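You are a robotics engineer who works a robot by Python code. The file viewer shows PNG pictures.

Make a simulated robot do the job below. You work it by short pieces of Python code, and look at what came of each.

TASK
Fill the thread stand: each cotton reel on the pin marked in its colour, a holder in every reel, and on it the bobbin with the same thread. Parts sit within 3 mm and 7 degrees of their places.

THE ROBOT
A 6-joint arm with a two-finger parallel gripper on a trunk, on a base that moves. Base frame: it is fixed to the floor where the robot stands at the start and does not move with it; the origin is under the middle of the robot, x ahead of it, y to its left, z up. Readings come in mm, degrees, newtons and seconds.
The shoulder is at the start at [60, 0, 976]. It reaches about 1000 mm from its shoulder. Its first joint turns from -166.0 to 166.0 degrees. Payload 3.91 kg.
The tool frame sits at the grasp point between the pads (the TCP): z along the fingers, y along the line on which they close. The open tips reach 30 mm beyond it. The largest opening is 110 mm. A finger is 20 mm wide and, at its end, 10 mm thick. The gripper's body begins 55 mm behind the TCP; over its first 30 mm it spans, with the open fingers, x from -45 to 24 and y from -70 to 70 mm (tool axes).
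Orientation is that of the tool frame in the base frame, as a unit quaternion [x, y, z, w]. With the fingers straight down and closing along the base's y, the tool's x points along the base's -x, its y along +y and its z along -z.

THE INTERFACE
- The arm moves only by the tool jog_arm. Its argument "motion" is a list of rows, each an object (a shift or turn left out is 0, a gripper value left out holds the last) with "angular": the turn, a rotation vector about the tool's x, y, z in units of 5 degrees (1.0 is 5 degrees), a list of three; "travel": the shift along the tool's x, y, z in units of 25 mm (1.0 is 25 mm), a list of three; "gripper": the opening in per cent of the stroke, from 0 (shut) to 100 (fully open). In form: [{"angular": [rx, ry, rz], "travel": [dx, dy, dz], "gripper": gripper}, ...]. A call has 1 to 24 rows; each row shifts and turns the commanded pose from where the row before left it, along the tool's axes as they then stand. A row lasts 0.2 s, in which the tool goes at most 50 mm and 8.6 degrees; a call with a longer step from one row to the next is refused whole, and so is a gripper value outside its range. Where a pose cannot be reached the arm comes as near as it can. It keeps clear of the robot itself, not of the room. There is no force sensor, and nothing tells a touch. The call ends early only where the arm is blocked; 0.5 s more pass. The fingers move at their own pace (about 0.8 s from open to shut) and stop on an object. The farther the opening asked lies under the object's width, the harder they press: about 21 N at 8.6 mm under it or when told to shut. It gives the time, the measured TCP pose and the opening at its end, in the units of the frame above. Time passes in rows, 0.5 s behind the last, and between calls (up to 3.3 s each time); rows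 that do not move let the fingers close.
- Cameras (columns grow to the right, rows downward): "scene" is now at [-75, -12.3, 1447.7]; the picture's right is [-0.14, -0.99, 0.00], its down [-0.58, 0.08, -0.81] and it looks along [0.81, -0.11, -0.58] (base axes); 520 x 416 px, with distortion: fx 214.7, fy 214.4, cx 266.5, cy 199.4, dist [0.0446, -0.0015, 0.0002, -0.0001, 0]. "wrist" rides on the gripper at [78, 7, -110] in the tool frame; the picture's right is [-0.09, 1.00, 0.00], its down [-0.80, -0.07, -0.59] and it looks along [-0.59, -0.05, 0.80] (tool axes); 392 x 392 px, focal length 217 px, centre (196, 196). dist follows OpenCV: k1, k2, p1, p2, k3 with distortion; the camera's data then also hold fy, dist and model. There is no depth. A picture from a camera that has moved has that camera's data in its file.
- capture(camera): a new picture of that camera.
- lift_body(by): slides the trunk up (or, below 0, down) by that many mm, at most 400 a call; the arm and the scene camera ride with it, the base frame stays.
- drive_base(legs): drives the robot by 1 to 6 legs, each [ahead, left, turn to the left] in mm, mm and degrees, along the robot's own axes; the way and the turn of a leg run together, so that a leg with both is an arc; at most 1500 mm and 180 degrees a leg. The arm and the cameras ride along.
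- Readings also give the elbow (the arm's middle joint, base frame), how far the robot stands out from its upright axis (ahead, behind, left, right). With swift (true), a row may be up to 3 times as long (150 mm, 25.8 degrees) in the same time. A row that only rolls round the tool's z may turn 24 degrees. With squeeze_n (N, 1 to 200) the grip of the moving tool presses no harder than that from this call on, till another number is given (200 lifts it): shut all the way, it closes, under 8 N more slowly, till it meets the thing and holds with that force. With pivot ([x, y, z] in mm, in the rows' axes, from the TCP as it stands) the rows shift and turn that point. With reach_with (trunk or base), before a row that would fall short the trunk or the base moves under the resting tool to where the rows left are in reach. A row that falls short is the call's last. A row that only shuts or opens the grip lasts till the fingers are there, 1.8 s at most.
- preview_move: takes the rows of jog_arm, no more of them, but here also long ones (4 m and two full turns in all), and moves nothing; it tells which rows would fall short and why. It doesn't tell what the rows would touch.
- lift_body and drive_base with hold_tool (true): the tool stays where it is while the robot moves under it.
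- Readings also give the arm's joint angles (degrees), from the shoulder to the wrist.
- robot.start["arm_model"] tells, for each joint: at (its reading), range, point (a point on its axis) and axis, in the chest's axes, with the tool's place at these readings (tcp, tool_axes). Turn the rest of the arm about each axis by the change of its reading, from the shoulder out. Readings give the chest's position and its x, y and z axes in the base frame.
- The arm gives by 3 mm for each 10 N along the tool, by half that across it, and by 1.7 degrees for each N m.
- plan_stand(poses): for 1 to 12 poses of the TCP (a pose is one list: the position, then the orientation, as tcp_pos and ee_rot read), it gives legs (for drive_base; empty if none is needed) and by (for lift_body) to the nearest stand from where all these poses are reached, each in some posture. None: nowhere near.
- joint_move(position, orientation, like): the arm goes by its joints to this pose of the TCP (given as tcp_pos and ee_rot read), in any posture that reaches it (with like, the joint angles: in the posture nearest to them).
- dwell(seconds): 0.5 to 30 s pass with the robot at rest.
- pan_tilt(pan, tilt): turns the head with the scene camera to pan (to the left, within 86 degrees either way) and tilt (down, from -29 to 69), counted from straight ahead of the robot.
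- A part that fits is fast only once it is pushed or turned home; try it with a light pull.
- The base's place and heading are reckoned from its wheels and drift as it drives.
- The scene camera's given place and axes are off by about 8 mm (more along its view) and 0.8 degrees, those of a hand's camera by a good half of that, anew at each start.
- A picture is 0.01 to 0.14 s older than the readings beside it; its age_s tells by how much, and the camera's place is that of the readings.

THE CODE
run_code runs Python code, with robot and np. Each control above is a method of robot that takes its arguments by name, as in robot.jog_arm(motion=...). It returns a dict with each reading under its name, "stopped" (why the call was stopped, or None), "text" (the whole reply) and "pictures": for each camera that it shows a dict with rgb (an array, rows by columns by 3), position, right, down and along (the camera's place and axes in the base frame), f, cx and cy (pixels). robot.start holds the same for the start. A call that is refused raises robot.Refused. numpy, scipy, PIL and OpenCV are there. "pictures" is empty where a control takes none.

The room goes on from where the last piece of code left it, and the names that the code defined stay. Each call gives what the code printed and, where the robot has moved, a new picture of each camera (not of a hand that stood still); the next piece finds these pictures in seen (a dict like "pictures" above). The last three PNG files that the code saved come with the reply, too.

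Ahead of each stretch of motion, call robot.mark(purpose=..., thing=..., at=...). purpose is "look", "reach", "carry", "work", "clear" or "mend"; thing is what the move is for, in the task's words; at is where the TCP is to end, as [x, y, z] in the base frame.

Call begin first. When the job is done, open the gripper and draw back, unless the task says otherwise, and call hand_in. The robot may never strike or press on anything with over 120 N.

Request:
begin()

```text
The code runs in /workdir/runs/start0.
time_s: 0.0
tcp_pos: [217.1, 288.8, 1207.9]
ee_rot: [-0.001, 1.0, 0.0, 0.0]
width: 110.2
joint angles: [-72.8, 1.1, 0.0, 80.0, 0.0, 98.9, 72.8]
elbow: [48.9, -38.2, 1405.5]
trunk travel left (down, up): [-391.0, 149.0]
robot x, y, heading: [-2.9, -0.7, -0.3]
stands out: [280.0, 280.0, 359.0, 280.0]
chest position: [0.2, 0.8, 977.3]
chest axes: [[1.0, 0.0, 0.0002], [0.0, 1.0, -0.0006], [-0.0002, 0.0006, 1.0]]
head pan, tilt: [-7.8, 35.7]
at 0 s; pictures: scene, wrist
```

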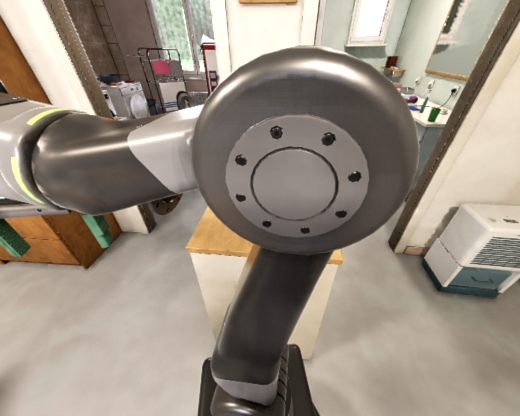

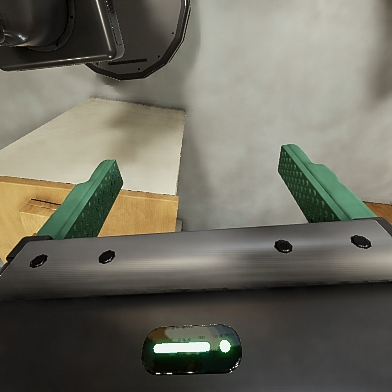

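```python
import pprint
s=robot.start
for k,v in s.items():
    if k=='pictures':
        for c,p in v.items():
            print(c,{kk:(vv if kk!='rgb' else vv.shape) for kk,vv in p.items()})
    else:
        print(k,':',v)
print([m for m in dir(robot) if not m.startswith('_')])
```

```text
stopped : None
text : time_s: 0.0
tcp_pos: [217.1, 288.8, 1207.9]
ee_rot: [-0.001, 1.0, 0.0, 0.0]
width: 110.2
joint angles: [-72.8, 1.1, 0.0, 80.0, 0.0, 98.9, 72.8]
elbow: [48.9, -38.2, 1405.5]
trunk travel left (down, up): [-391.0, 149.0]
robot x, y, heading: [-2.9, -0.7, -0.3]
stands out: [280.0, 280.0, 359.0, 280.0]
chest position: [0.2, 0.8, 977.3]
chest axes: [[1.0, 0.0, 0.0002], [0.0, 1.0, -0.0006], [-0.0002, 0.0006, 1.0]]
head pan, tilt: [-7.8, 35.7]
time_s : 0.0
tcp_pos : [217.1, 288.8, 1207.9]
ee_rot : [-0.001, 1.0, 0.0, 0.0]
width : 110.2
joint angles : [-72.8, 1.1, 0.0, 80.0, 0.0, 98.9, 72.8]
elbow : [48.9, -38.2, 1405.5]
trunk travel left (down, up) : [-391.0, 149.0]
robot x, y, heading : [-2.9, -0.7, -0.3]
stands out : [280.0, 280.0, 359.0, 280.0]
chest position : [0.2, 0.8, 977.3]
chest axes : [[1.0, 0.0, 0.0002], [0.0, 1.0, -0.0006], [-0.0002, 0.0006, 1.0]]
head pan, tilt : [-7.8, 35.7]
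scene {'position': array([ -75. ,  -12.3, 1447.7]), 'right': array([-1.365e-01, -9.906e-01,  5.000e-04]), 'down': array([-0.5772,  0.0791, -0.8128]), 'along': array([ 0.8051, -0.1112, -0.5826]), 'f': 214.7, 'cx': 266.5, 'cy': 199.4, 'fy': 214.4, 'dist': array([ 0.0446, -0.0015,  0.0002, -0.0001,  0.    ]), 'model': 'radial', 'age_s': 0.034, 'rgb': (416, 520, 3)}
wrist {'position': array([ 139.2,  294. , 1318. ]), 'right': array([ 0.0873,  0.9962, -0.0017]), 'down': array([ 0.8012, -0.0692,  0.5944]), 'along': array([ 0.592 , -0.0533, -0.8041]), 'f': 217.3, 'cx': 196.0, 'cy': 196.0, 'age_s': 0.049, 'rgb': (392, 392, 3)}
arm_model : {'at': [-72.82, 1.11, 0.0, 80.01, 0.0, 98.88, 72.81], 'range': [[-164.0, 164.0], [-84.0, 118.0], [0.0, 0.0], [2.0, 152.0], [-164.0, 164.0], [-115.0, 115.0], [-172.0, 172.0]], 'point': [[60.2, -0.4, -179.9], [60.2, -0.5, 0.1], [61.0, 1.8, 129.1], [48.0, -40.6, 431.0], [83.9, 75.5, 399.4], [217.6, 287.3, 437.3], [217.6, 287.4, 367.3]], 'axis': [[-0.0002, 0.0006, -1.0], [-0.9554, 0.2954, 0.0004], [0.0, 0.0, 0.0], [-0.9554, 0.2954, 0.0004], [0.2919, 0.9438, 0.1549], [-0.9554, 0.2954, 0.0004], [-0.0002, 0.0006, -1.0]], 'slides': [False, False, False, False, False, False, False], 'tcp': [217.5, 287.5, 232.3], 'tool_axes': [[-1.0, -0.0001, 0.0002], [-0.0001, 1.0, 0.0006], [-0.0002, 0.0006, -1.0]]}
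['Refused', 'start']
at 0 s; pictures: none, as the robot has not moved
```

```python
from PIL import Image
import cv2
from scipy.spatial.transform import Rotation as R
def save(img,name,scale=2,box=None):
    im=Image.fromarray(img)
    if box: im=im.crop(box)
    im=im.resize((int(im.width*scale),int(im.height*scale)),Image.LANCZOS)
    im.save(name)
def ray(p,u,v):
    if 'dist' in p:
        K=np.array([[p['f'],0,p['cx']],[0,p['fy'],p['cy']],[0,0,1]])
        x,y=cv2.undistortPoints(np.array([[[u,v]]],float),K,np.array(p['dist']))[0,0]
    else:
        x=(u-p['cx'])/p['f'];y=(v-p['cy'])/p['f']
    d=x*np.array(p['right'])+y*np.array(p['down'])+np.array(p['along'])
    return d/np.linalg.norm(d)
def onz(p,u,v,z):
    d=ray(p,u,v);o=np.array(p['position'])
    return o+d*(z-o[2])/d[2]
def proj(p,X):
    X=np.atleast_2d(X)-np.array(p['position'])
    x=X@np.array(p['right']);y=X@np.array(p['down']);z=X@np.array(p['along'])
    x=x/z;y=y/z
    if 'dist' in p:
        k1,k2,p1,p2,k3=p['dist'];r2=x*x+y*y
        f=1+k1*r2+k2*r2**2+k3*r2**3
        x,y=x*f+2*p1*x*y+p2*(r2+2*x*x),y*f+p1*(r2+2*y*y)+2*p2*x*y
    return np.c_[x*p['f']+p['cx'],y*p.get('fy',p['f'])+p['cy']]
def tri(obs):
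    A=np.zeros((3,3));b=np.zeros(3)
    for p,u,v in obs:
        d=ray(p,u,v);M=np.eye(3)-np.outer(d,d);A+=M;b+=M@np.array(p['position'])
    X=np.linalg.solve(A,b)
    return X,[np.round(proj(p,X)[0]-[u,v],1) for p,u,v in obs]
S0=s['pictures']['scene'];W0=s['pictures']['wrist']
save(S0['rgb'],'s.png',2);save(W0['rgb'],'w.png',2)
print(tri([(S0,187,250),(W0,179,195)]))
print(onz(S0,222,357,0),onz(W0,184,110,0),onz(W0,95,96,0),onz(S0,314,356,0))
```

```text
(array([508.20098546, 210.19908979, 814.52599422]), [array([-0.4,  1.4]), array([-0.5,  1.8])])
[444.96113731 168.84965822   0.        ] [481.73571675 191.36739124   0.        ] [ 362.83435726 -298.97967015    0.        ] [ 378.7672881  -347.20573443    0.        ]
at 0 s; pictures: s.png, w.png
```

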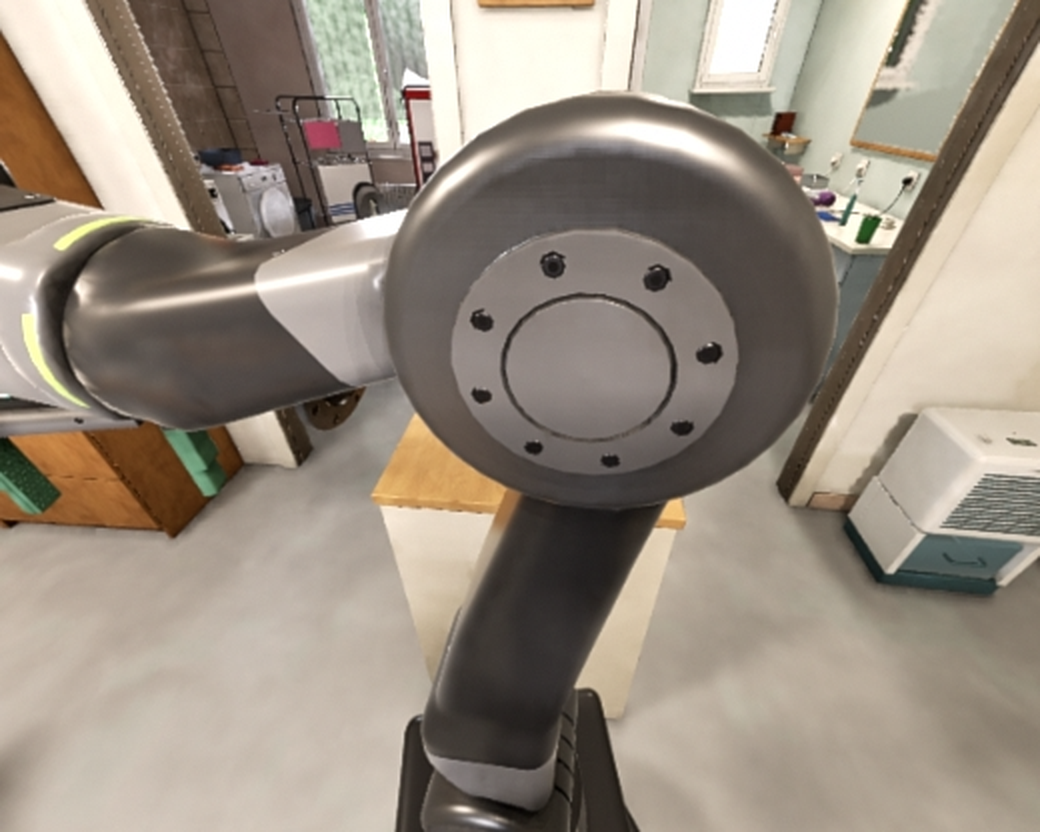

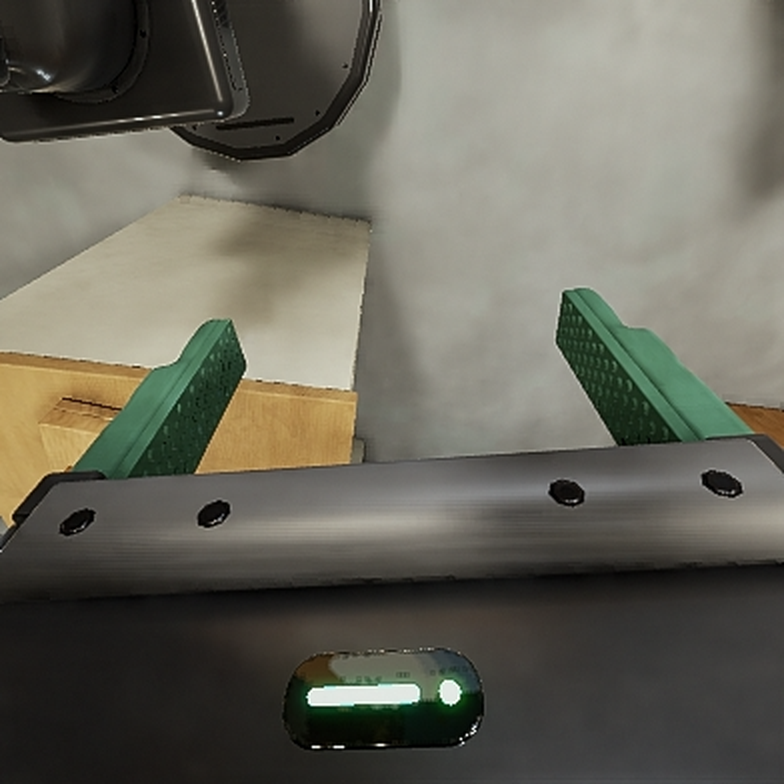

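```python
print(onz(S0,342,259,825),onz(S0,186,247,825),onz(S0,208,208,825))
st={'p':np.array(s['tcp_pos'],float),'R':R.from_quat(s['ee_rot']),'g':100.0,'last':s}
def Rdown(yaw=0,pitch=0,roll=0):
    # yaw about base z; pitch>0 leans the fingers forward (away from robot)
    return R.from_euler('z',yaw,degrees=True)*R.from_euler('y',-pitch,degrees=True)*R.from_euler('x',roll,degrees=True)*R.from_quat([0,1,0,0])
def upd(r):
    st['p']=np.array(r['tcp_pos'],float);st['R']=R.from_quat(r['ee_rot']);st['last']=r
    return r
def rows_from(poses,p0=None,R0=None):
    p=st['p'] if p0 is None else p0;Rr=st['R'] if R0 is None else R0
    rows=[]
    for (q,Q,g) in poses:
        row={'travel':[float(x) for x in Rr.inv().apply(np.array(q)-p)/25],'angular':[float(x) for x in np.degrees((Rr.inv()*Q).as_rotvec())/5]}
        if g is not None: row['gripper']=float(g)
        rows.append(row);p=np.array(q,float);Rr=Q
    return rows
def line(p1,R1,g=None,vmax=42,wmax=7,p0=None,R0=None,n=None):
    p0=st['p'] if p0 is None else np.array(p0,float);R0=st['R'] if R0 is None else R0
    p1=np.array(p1,float);rv=(R0.inv()*R1).as_rotvec()
    L=np.linalg.norm(p1-p0);A=np.degrees(np.linalg.norm(rv))
    m=max(L/vmax,A/wmax)
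    if n is None: n=max(1,int(np.ceil(m+ (1.5 if m>1.5 else 0.3))))
    w=np.array([min(1,(i+0.6)/1.8,(n-i-0.4)/1.8) for i in range(n)]);t=np.cumsum(w)/w.sum()
    return [(p0+(p1-p0)*a,R0*R.from_rotvec(rv*a),g) for a in t]
def brief(r):
    Q=R.from_quat(r['ee_rot'])*R.from_quat([0,1,0,0]).inv()
    print('t',r['time_s'],'tcp',r['tcp_pos'],'ypr',np.round(Q.as_euler('ZYX',degrees=True),2),'w',r['width'],'stop',r['stopped'],'q',r['joint angles'],'chest',r['chest position'])
P=line([500,-65,1130],Rdown(-13))
print(len(P))
print(robot.preview_move(motion=rows_from(P))['text'])
```

```text
[ 387.16251737 -348.01586455  825.        ] [520.79995182 212.11029231 825.        ] [754.06479729 150.60307348 825.        ]
13
every row is in reach
at 0 s; pictures: scene, wrist
```

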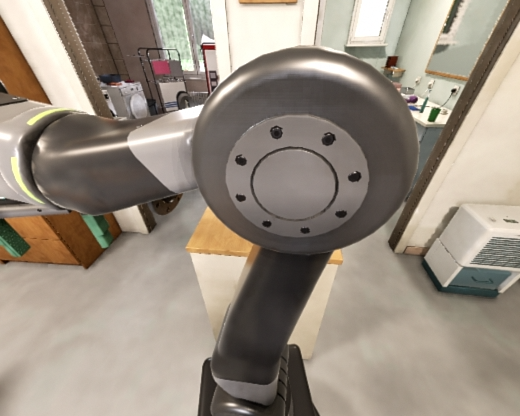

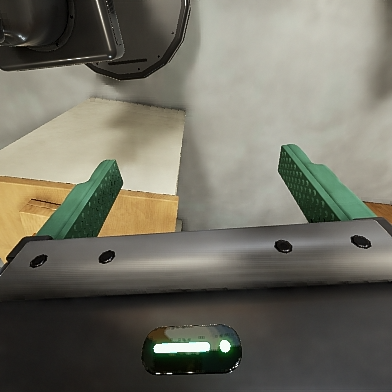

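```python
robot.mark(purpose='look',thing='thread stand and parts on the table',at=[500,-65,1130])
r=upd(robot.jog_arm(motion=rows_from(P)));brief(r);print(r['text']);print(r['pictures'].keys())
W1=robot.capture(camera='wrist')['pictures']['wrist']
save(W1['rgb'],'w.png',3)
```

```text
t 3.8 tcp [499.2, -65.9, 1131.4] ypr [-1.333e+01  1.000e-02  1.100e-01] w 110.2 stop None q [0.2, 17.2, 0.0, 75.2, 0.1, 87.5, 13.1] chest [0.2, -0.6, 975.8]
time_s: 3.8
tcp_pos: [499.2, -65.9, 1131.4]
ee_rot: [0.116, 0.993, 0.001, 0.0]
width: 110.2
joint angles: [0.2, 17.2, 0.0, 75.2, 0.1, 87.5, 13.1]
elbow: [139.5, 1.2, 1400.3]
joints allow a turn about the tool's z of: [160.0, -180.0]
trunk travel left (down, up): [-391.0, 149.0]
robot x, y, heading: [-2.9, -0.7, -0.3]
stands out: [545.0, 280.0, 280.0, 280.0]
chest position: [0.2, -0.6, 975.8]
chest axes: [[1.0, 0.0, -0.0006], [0.0, 1.0, 0.0001], [0.0006, -0.0001, 1.0]]
head pan, tilt: [-7.8, 35.7]
dict_keys([])
at 4 s; pictures: scene, wrist, w.png
```

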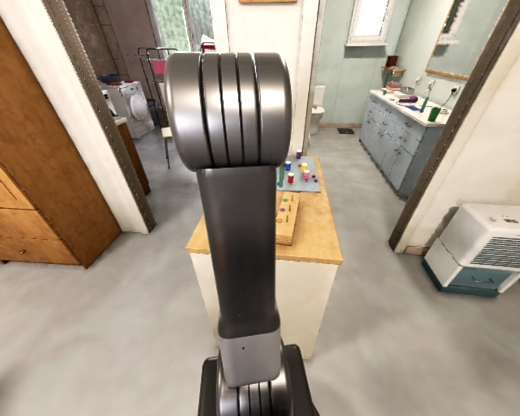

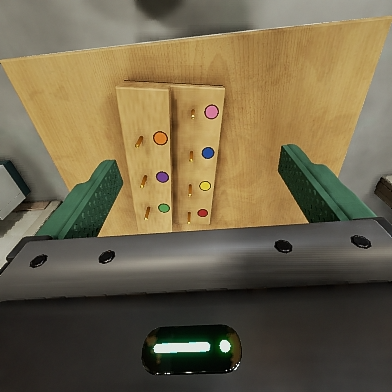

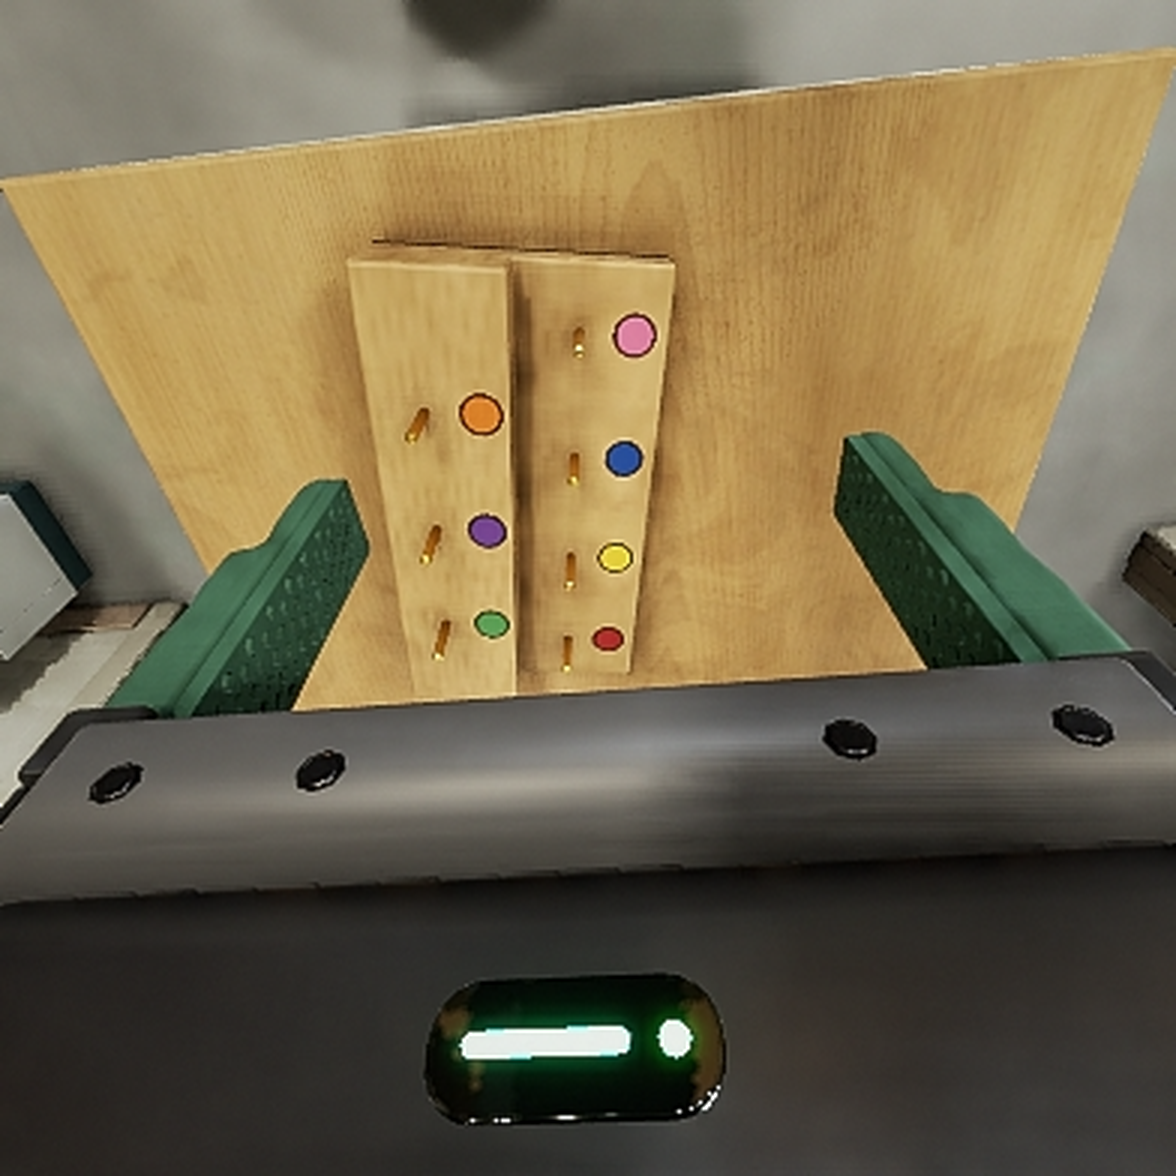

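```python
S1=seen['scene']
save(S1['rgb'],'s.png',8,(250,140,360,275))
for n,(u,v) in dict(pink=(211.5,111.5),blue=(208,153),yellow=(205,186),red=(202.5,213),orange=(160.5,138),purple=(162.5,177),green=(164,208)).items():
    print(n,onz(W1,u,v,840).round(),onz(W1,u,v,865).round())
print(onz(W1,0,60,825),onz(W1,391,17,825),onz(W1,339,178,825),onz(W1,68,190,825))
for uv in [(300,156),(291,180),(306,178),(315,181),(320,192),(318,157),(277,190)]:
    print(uv,onz(S1,*uv,825).round())
```

```text
pink [536. -50. 840.] [529. -50. 865.]
blue [611. -79. 840.] [599. -77. 865.]
yellow [ 685. -108.  840.] [ 669. -104.  865.]
red [ 760. -137.  840.] [ 739. -131.  865.]
orange [ 552. -157.  840.] [ 544. -150.  865.]
purple [ 634. -189.  840.] [ 621. -180.  865.]
green [ 715. -220.  840.] [ 697. -209.  865.]
[ 353.22075304 -355.56583023  825.        ] [493.40535684 239.75399052 825.        ] [770.08431616 182.45737188 825.        ] [ 604.73836387 -417.58928813  825.        ]
(300, 156) [1262. -430.  825.]
(291, 180) [ 953. -295.  825.]
(306, 178) [ 964. -386.  825.]
(315, 181) [ 924. -426.  825.]
(320, 192) [ 813. -417.  825.]
(318, 157) [1229. -547.  825.]
(277, 190) [ 862. -198.  825.]
at 4 s; pictures: s.png
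```

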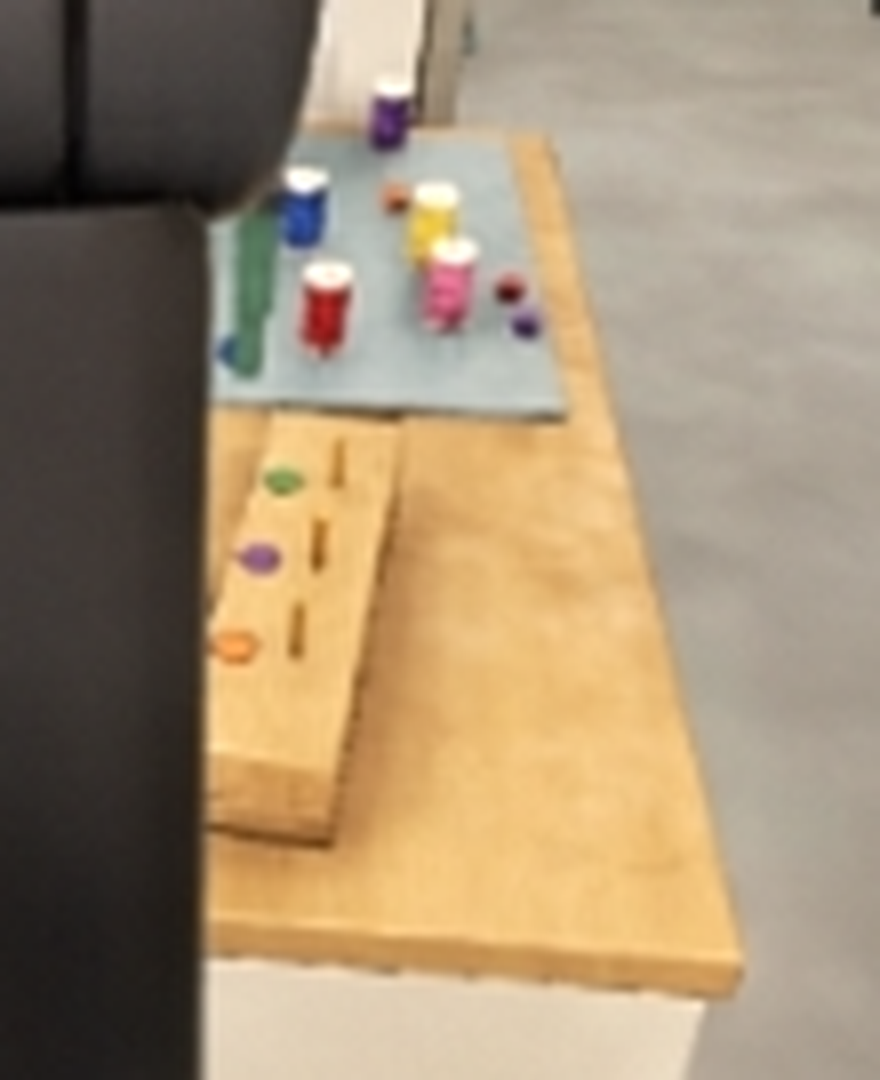

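```python
save(S1['rgb'],'s.png',2.5)
save(S1['rgb'],'s2.png',5,(60,80,260,290))
save(S0['rgb'],'s3.png',5,(60,80,260,290))
for n,uv in dict(doorL=(148,233),doorL2=(157,224),ward1=(86,267),ward2=(121,232),ward0=(0,262),doorR=(395,253),doorR2=(389,244),ac1=(422,262),ac2=(438,291),ac3=(497,297),chair=(170,170),x=(147,195)).items():
    print(n,onz(S1,*uv,0).round())
```

```text
doorL [1539.  886.    0.]
doorL2 [1658.  839.    0.]
ward1 [1214. 1240.    0.]
ward2 [1589. 1135.    0.]
ward0 [1372. 1906.    0.]
doorR [ 1003. -1259.     0.]
doorR2 [ 1103. -1270.     0.]
ac1 [  892. -1414.     0.]
ac2 [  651. -1342.     0.]
ac3 [  570. -1697.     0.]
chair [2815.  964.    0.]
x [2202. 1089.    0.]
at 4 s; pictures: s.png, s2.png, s3.png
```

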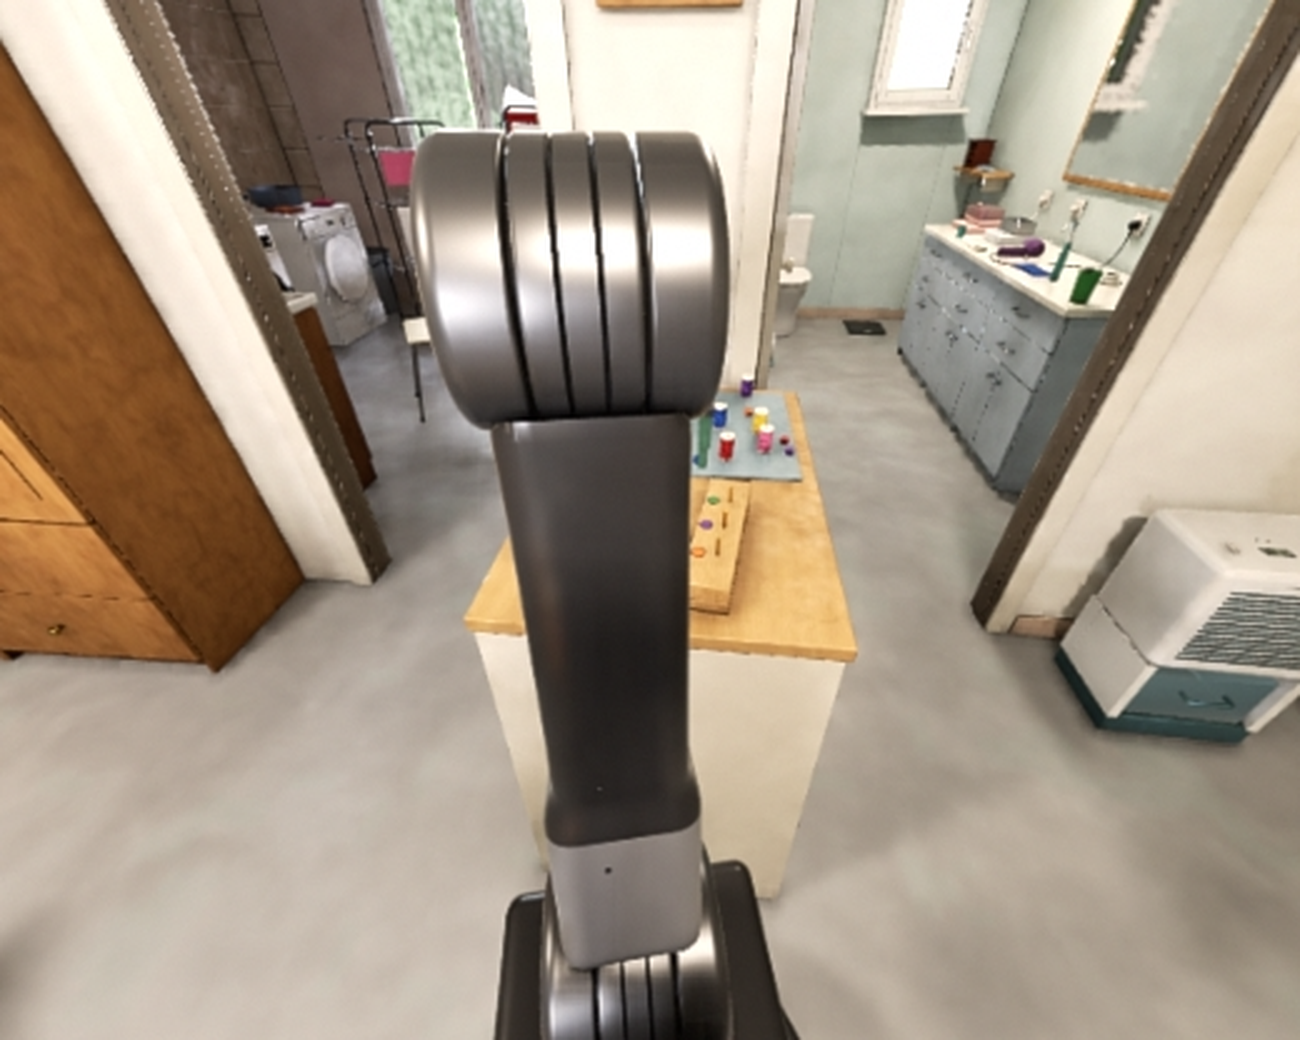

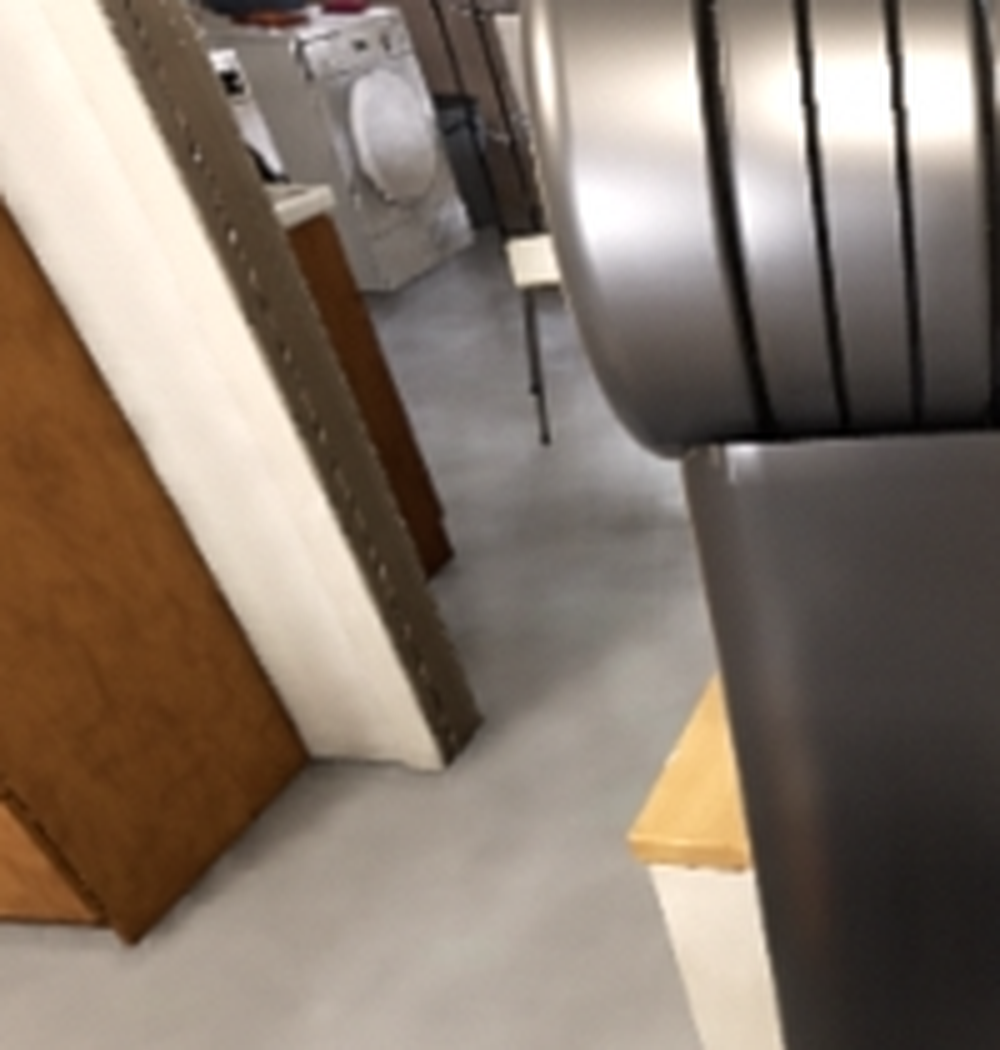

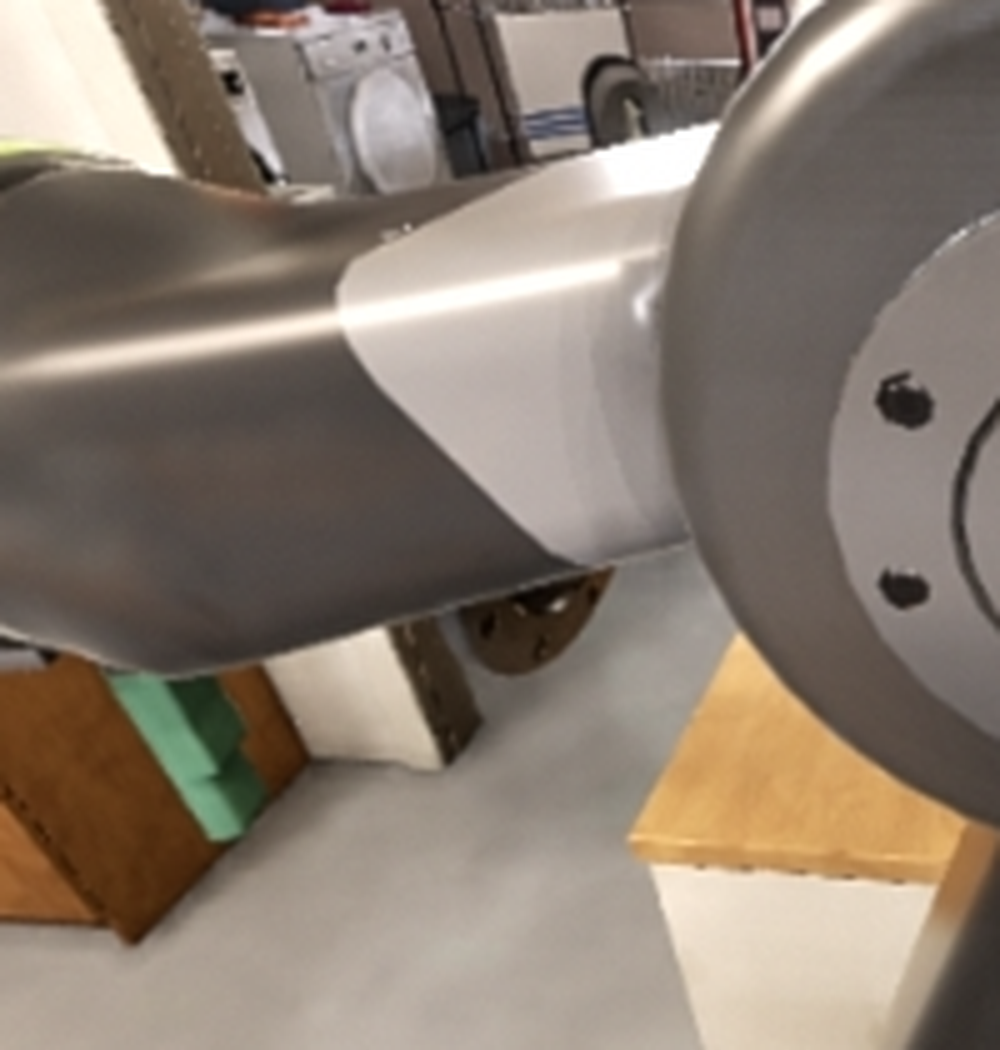

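```python
for uv in [(519,415),(450,415),(380,415),(519,350),(519,310)]:
    print(uv,onz(S1,*uv,0).round())
print(proj(S1,[[-280,-400,0],[-200,-700,0],[0,-900,0],[270,-1010,0],[830,-1080,0],[1110,-800,0]]).round())
```

```text
(519, 415) [   57. -1217.     0.]
(450, 415) [  87. -904.   -0.]
(380, 415) [ 121. -581.    0.]
(519, 350) [  283. -1502.     0.]
(519, 310) [  478. -1745.     0.]
[[405. 626.]
 [470. 548.]
 [467. 445.]
 [438. 363.]
 [387. 273.]
 [337. 249.]]
at 4 s; pictures: none, as the robot has not moved
```

```python
robot.mark(purpose='look',thing='floor on the way round the table',at=[499,-66,1131])
r=upd(robot.pan_tilt(pan=-45,tilt=48));brief(r)
S2=robot.capture(camera='scene')['pictures']['scene']
im=cv2.resize(S2['rgb'],None,fx=2,fy=2,interpolation=cv2.INTER_CUBIC)
for c in [(0,-420),(80,-630),(267,-740),(550,-790),(826,-800)]:
    a=np.linspace(0,2*np.pi,40)
    pts=proj(S2,np.c_[c[0]+280*np.cos(a),c[1]+280*np.sin(a),0*a])*2
    cv2.polylines(im,[pts.astype(np.int32)],True,(255,0,0),1)
Image.fromarray(im).save('s.png')
```

```text
t 5.2 tcp [499.3, -65.9, 1131.2] ypr [-1.333e+01  1.000e-02  1.100e-01] w 110.2 stop None q [0.2, 17.3, 0.0, 75.2, 0.1, 87.5, 13.1] chest [0.3, -0.6, 975.8]
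at 5 s; pictures: scene, wrist, s.png
```

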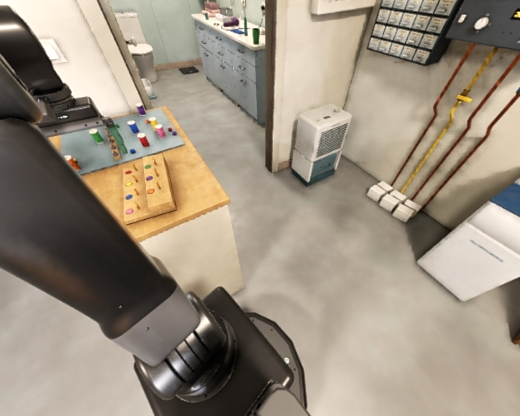

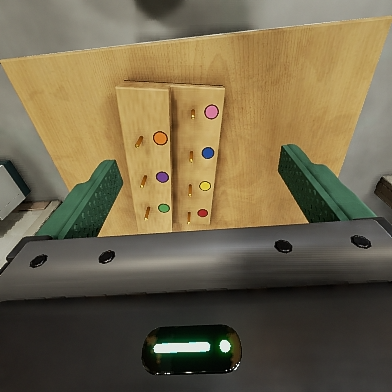

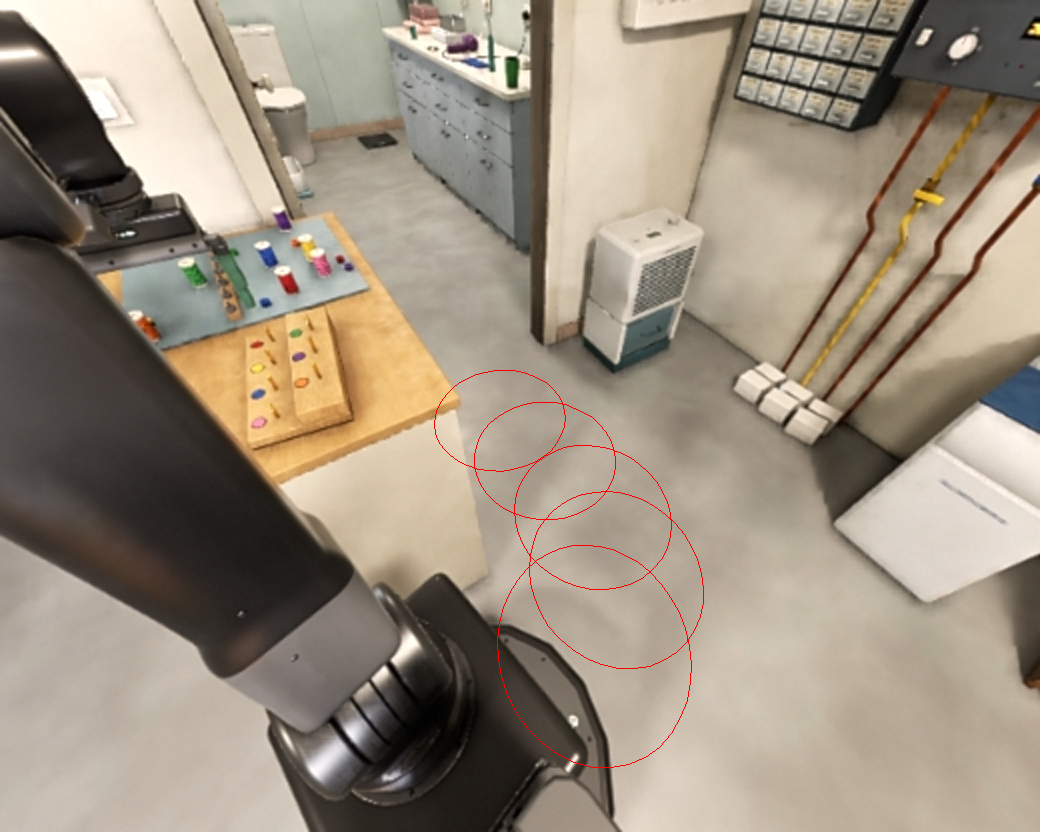

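```python
save(S2['rgb'],'s.png',8,(45,90,205,190))
print(S2['position'])
print(tri([(S2,129.7,211.8),(W1,211.5,111.5)]),tri([(S2,128.5,172.3),(W1,202.5,213)]),tri([(S2,151,191.3),(W1,160.5,138)]),tri([(S2,148,166.7),(W1,164,208)]))
for n,uv in dict(orange=(76,168),green=(99,142),blue=(135,131),red=(145,145),purple=(142,114),pink=(161,136),pbob=(174,133),bbob=(132,151),rack0=(117,159),rack1=(107,125),cornerN=(229,199),cornerF=(166,106),matNR=(184,145),matNL=(80,175),matFL=(60,135),floor=(243,288)).items():
    print(n,onz(S2,*uv,820 if n!='floor' else 0).round())
```

```text
[-108.4  -60.9 1428. ]
(array([529.12935151, -55.83491774, 863.78885271]), [array([-1.8,  1. ]), array([-3.3,  1.2])]) (array([ 757.69912039, -139.56741239,  843.77803462]), [array([-0.6,  0.6]), array([-1.1,  0.7])]) (array([ 536.1520243 , -145.52552939,  891.66764949]), [array([-0.6,  0.7]), array([-1.5,  0.9])]) (array([ 685.99067263, -202.97030402,  880.56730387]), [array([-0.1,  0.2]), array([-0.2,  0.2])])
orange [971.  -6. 820.]
green [1112. -140.  820.]
blue [1095. -304.  820.]
red [ 940. -283.  820.]
purple [1246. -409.  820.]
pink [ 961. -375.  820.]
pbob [ 942. -436.  820.]
bbob [ 934. -219.  820.]
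rack0 [ 919. -148.  820.]
rack1 [1251. -226.  820.]
cornerN [ 379. -348.  820.]
cornerF [1247. -556.  820.]
matNR [ 812. -416.  820.]
matNL [911.  -3. 820.]
matFL [1299.  -31.  820.]
floor [ 358. -314.    0.]
at 5 s; pictures: s.png
```

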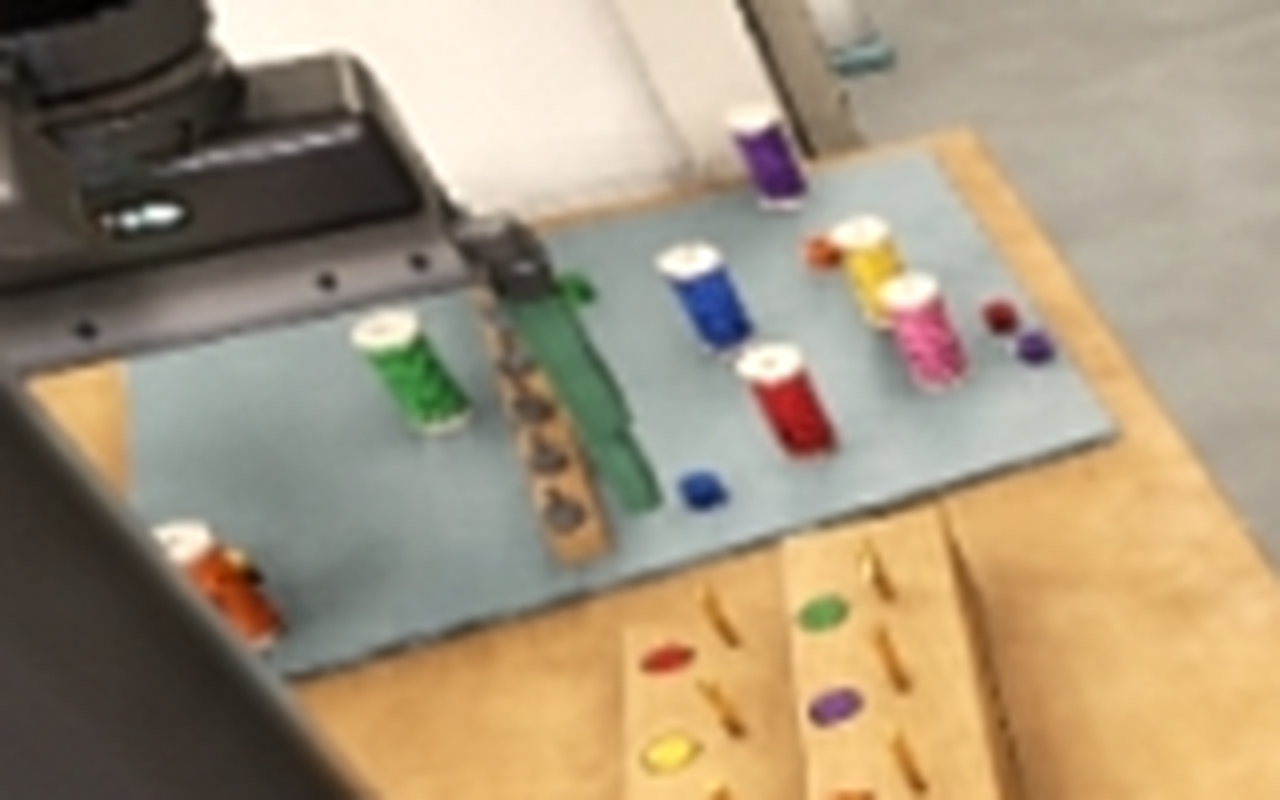

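```python
def leg(p0,h0,p1,h1):
    th=np.radians(h1-h0);d=np.array(p1,float)-np.array(p0,float);a=np.radians(h0)+th/2
    v=np.array([[np.cos(a),np.sin(a)],[-np.sin(a),np.cos(a)]])@d/np.sinc(th/2/np.pi)
    return [float(v[0]),float(v[1]),float(h1-h0)]
L1=leg((0,0),0,(270,-770),77);print(L1)
robot.mark(purpose='reach',thing='cotton reels (drive to the long side of the table)',at=[958,-317,1131])
r=upd(robot.drive_base(legs=[L1]));brief(r);print(r['text'])
S3=robot.capture(camera='scene')['pictures']['scene'];W3=robot.capture(camera='wrist')['pictures']['wrist']
save(S3['rgb'],'s.png',2.5);save(W3['rgb'],'w.png',3)
```

```text
[-289.3178885707021, -831.8915146371181, 77.0]
t 9.9 tcp [436.8, -286.9, 1129.9] ypr [ 6.674e+01 -6.000e-02  1.000e-01] w 110.2 stop None q [0.2, 17.3, 0.0, 75.1, 0.1, 87.5, 13.1] chest [284.8, -766.2, 976.4]
time_s: 9.9
tcp_pos: [436.8, -286.9, 1129.9]
ee_rot: [-0.55, 0.835, 0.001, 0.0]
width: 110.2
joint angles: [0.2, 17.3, 0.0, 75.1, 0.1, 87.5, 13.1]
elbow: [309.2, -628.1, 1401.5]
trunk travel left (down, up): [-391.0, 149.0]
robot x, y, heading: [284.7, -766.4, 80.0]
stands out: [546.0, 280.0, 280.0, 280.0]
chest position: [284.8, -766.2, 976.4]
chest axes: [[0.1742, 0.9847, -0.0008], [-0.9847, 0.1742, 0.0], [0.0001, 0.0008, 1.0]]
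head pan, tilt: [-45.1, 48.1]
cut short: leg 1
at 10 s; pictures: scene, wrist, s.png, w.png
```

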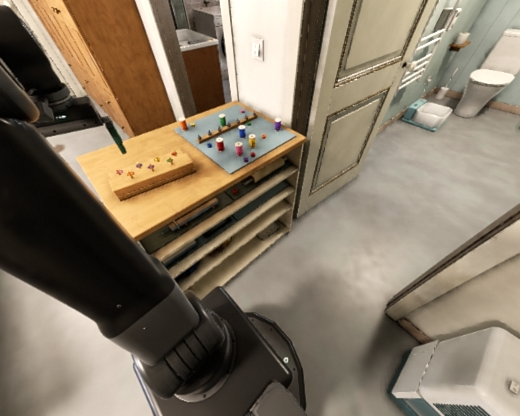

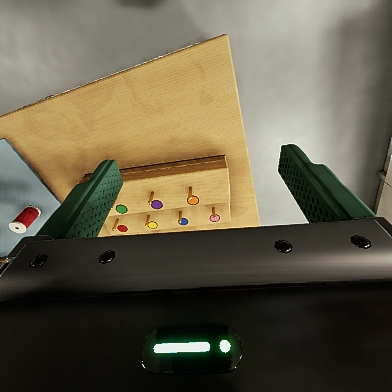

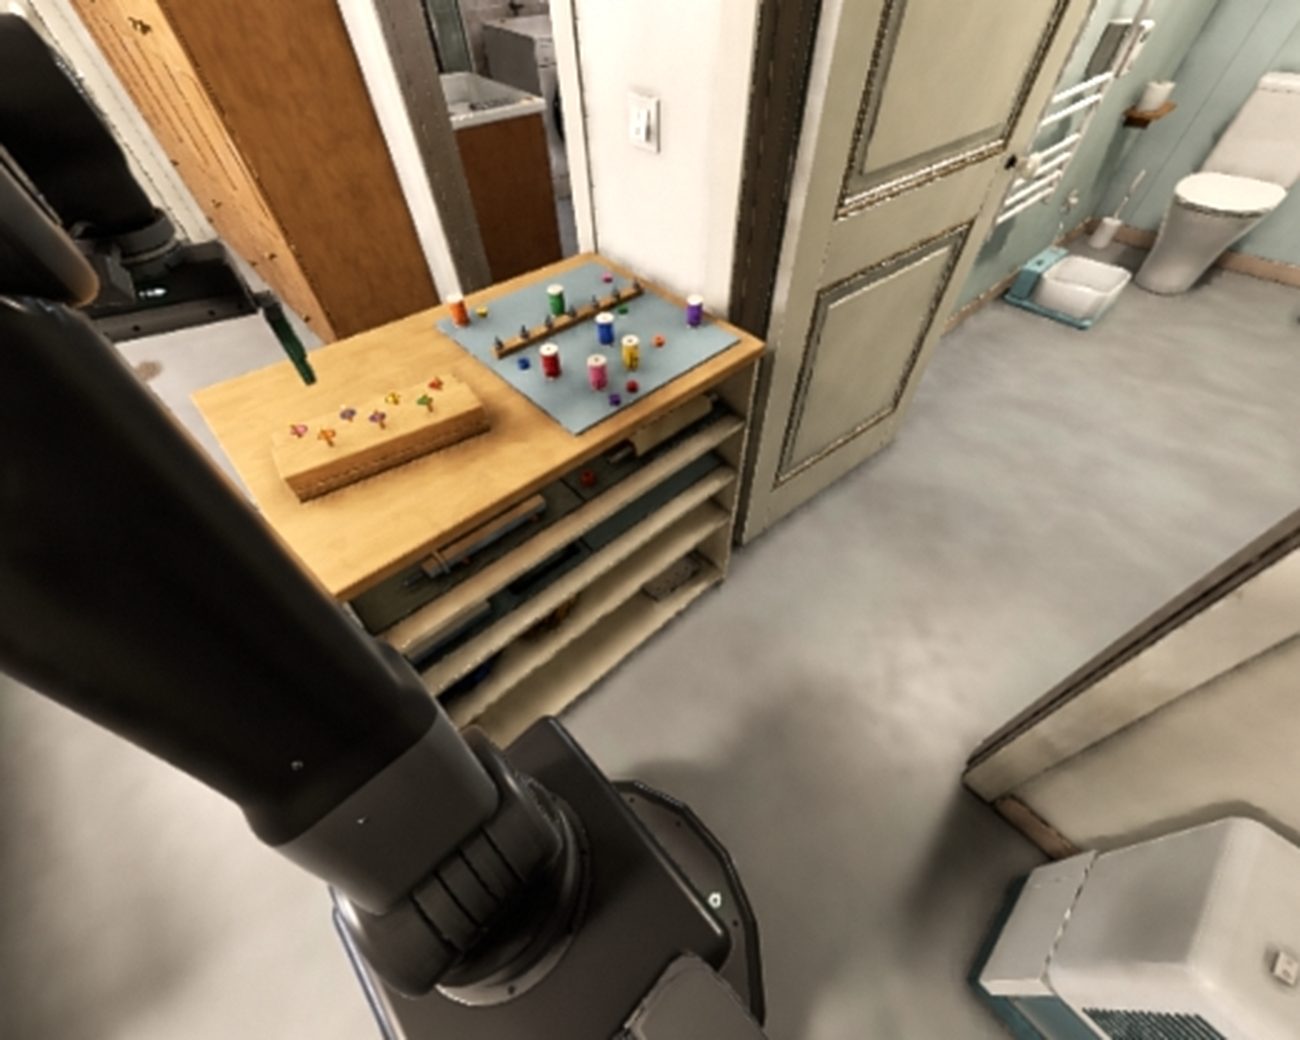

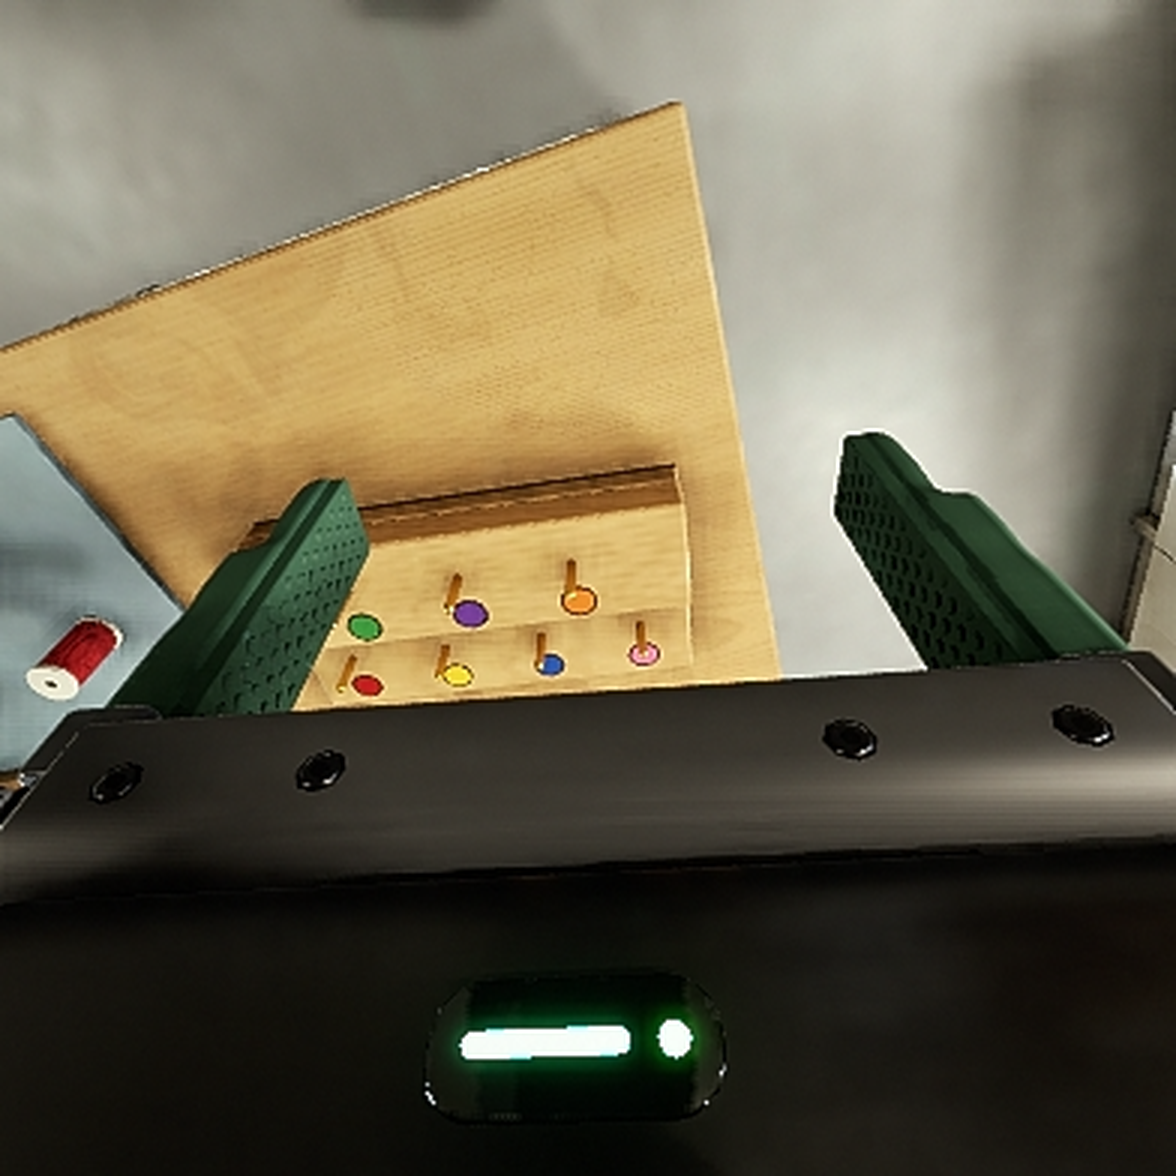

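```python
save(S3['rgb'],'s.png',8,(160,90,320,190))
print(tri([(S3,135,239.5),(W3,227.5,34)]))
print(tri([(S3,119.5,172),(W3,214.7,218)]),tri([(S3,130.5,174.3),(W3,193,200.3)]),tri([(S3,174.3,153.5),(W3,122.5,228.3)]),tri([(S3,170,160.3),(W3,121.5,209)]))
print(tri([(S3,219.7,139.5),(W3,17.5,227.5)]))
for n,uv in dict(orange=(184.5,130),pinkb=(243,112),yelb=(193,125.5),purple=(277.5,130.5),pbob=(246,160.5),rack0=(199,143),rack1=(257,118),cornerN=(135,239.5),cornerF=(306,138),cornerFL=(237,101),cornerNL=(76,158),floorF=(289,233),door=(386,310)).items():
    print(n,onz(S3,*uv,820 if n not in('floorF','door') else 0).round())
print(onz(W3,227.5,34,820),onz(W3,0,116,820))
```

```text
(array([ 373.13381468, -340.29025565,  841.47836746]), [array([-5.5,  2.6]), array([-10.3,   3.3])])
(array([533.72389835, -19.13403188, 846.46117738]), [array([-0.8,  0.6]), array([-1.3,  0.8])]) (array([ 538.20177711, -116.75773781,  882.60697984]), [array([-0.3,  0.3]), array([-0.7,  0.5])]) (array([ 737.2163897 , -108.72582298,  859.22620925]), [array([ 0.1, -0.4]), array([ 0.4, -0.5])]) (array([ 674.850967  , -174.26597024,  890.63743158]), [array([ 0.1, -0.3]), array([ 0.4, -0.4])])
(array([ 882.13827572, -250.58362553,  909.37259936]), [array([ 0., -1.]), array([ 1.3, -1.8])])
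orange [930.  64. 820.]
pinkb [1265.  -60.  820.]
yelb [987.  62. 820.]
purple [1210. -339.  820.]
pbob [ 915. -361.  820.]
rack0 [890. -86. 820.]
rack1 [1255. -171.  820.]
cornerN [ 390. -326.  820.]
cornerF [1233. -497.  820.]
cornerFL [1356.   62.  820.]
cornerNL [494. 258. 820.]
floorF [1188. -499.    0.]
door [ 1055. -1253.     0.]
[ 355.8449899  -335.44315526  820.        ] [ 784.29960954 -425.26328989  820.        ]
at 10 s; pictures: s.png
```

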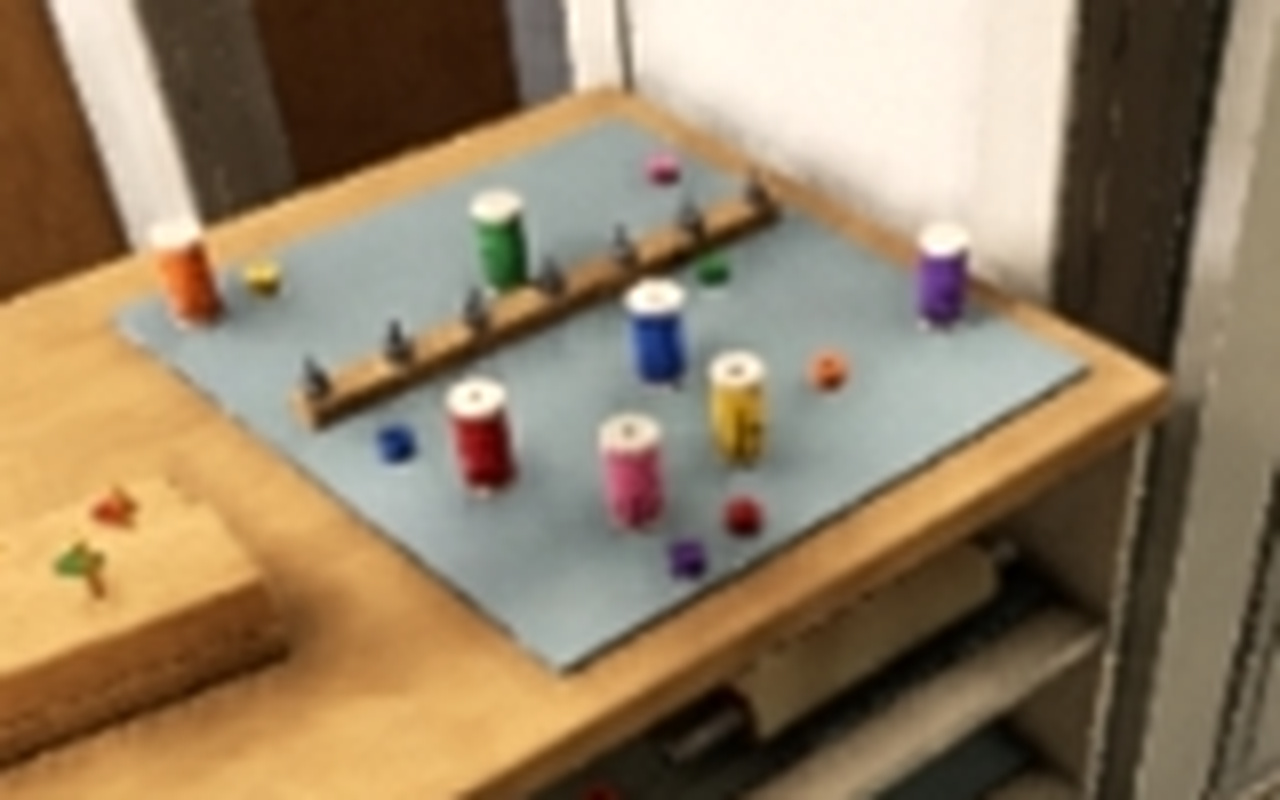

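```python
L2=leg((284.7,-766.4),80,(800,-750),78);print(L2)
robot.mark(purpose='reach',thing='cotton reels (drive to the long side of the table)',at=[968,-276,1130])
r=upd(robot.drive_base(legs=[L2]));brief(r);print(r['text'])
S4=robot.capture(camera='scene')['pictures']['scene'];W4=robot.capture(camera='wrist')['pictures']['wrist']
save(S4['rgb'],'s.png',2.5);save(W4['rgb'],'w.png',3)
```

```text
[114.42837051675534, -502.72874303975914, -2.0]
t 13.0 tcp [972.6, -280.4, 1130.8] ypr [6.442e+01 1.000e-01 6.000e-02] w 110.2 stop None q [0.2, 17.3, 0.0, 75.1, 0.1, 87.5, 13.1] chest [803.4, -753.6, 977.1]
time_s: 13.0
tcp_pos: [972.6, -280.4, 1130.8]
ee_rot: [-0.533, 0.846, 0.0, -0.001]
width: 110.2
joint angles: [0.2, 17.3, 0.0, 75.1, 0.1, 87.5, 13.1]
elbow: [832.6, -617.2, 1400.3]
trunk travel left (down, up): [-391.0, 149.0]
robot x, y, heading: [802.9, -755.8, 77.7]
stands out: [546.0, 280.0, 280.0, 280.0]
chest position: [803.4, -753.6, 977.1]
chest axes: [[0.2133, 0.977, -0.0007], [-0.977, 0.2133, -0.0002], [-0.0001, 0.0007, 1.0]]
head pan, tilt: [-45.1, 48.1]
at 13 s; pictures: scene, wrist, s.png, w.png
```

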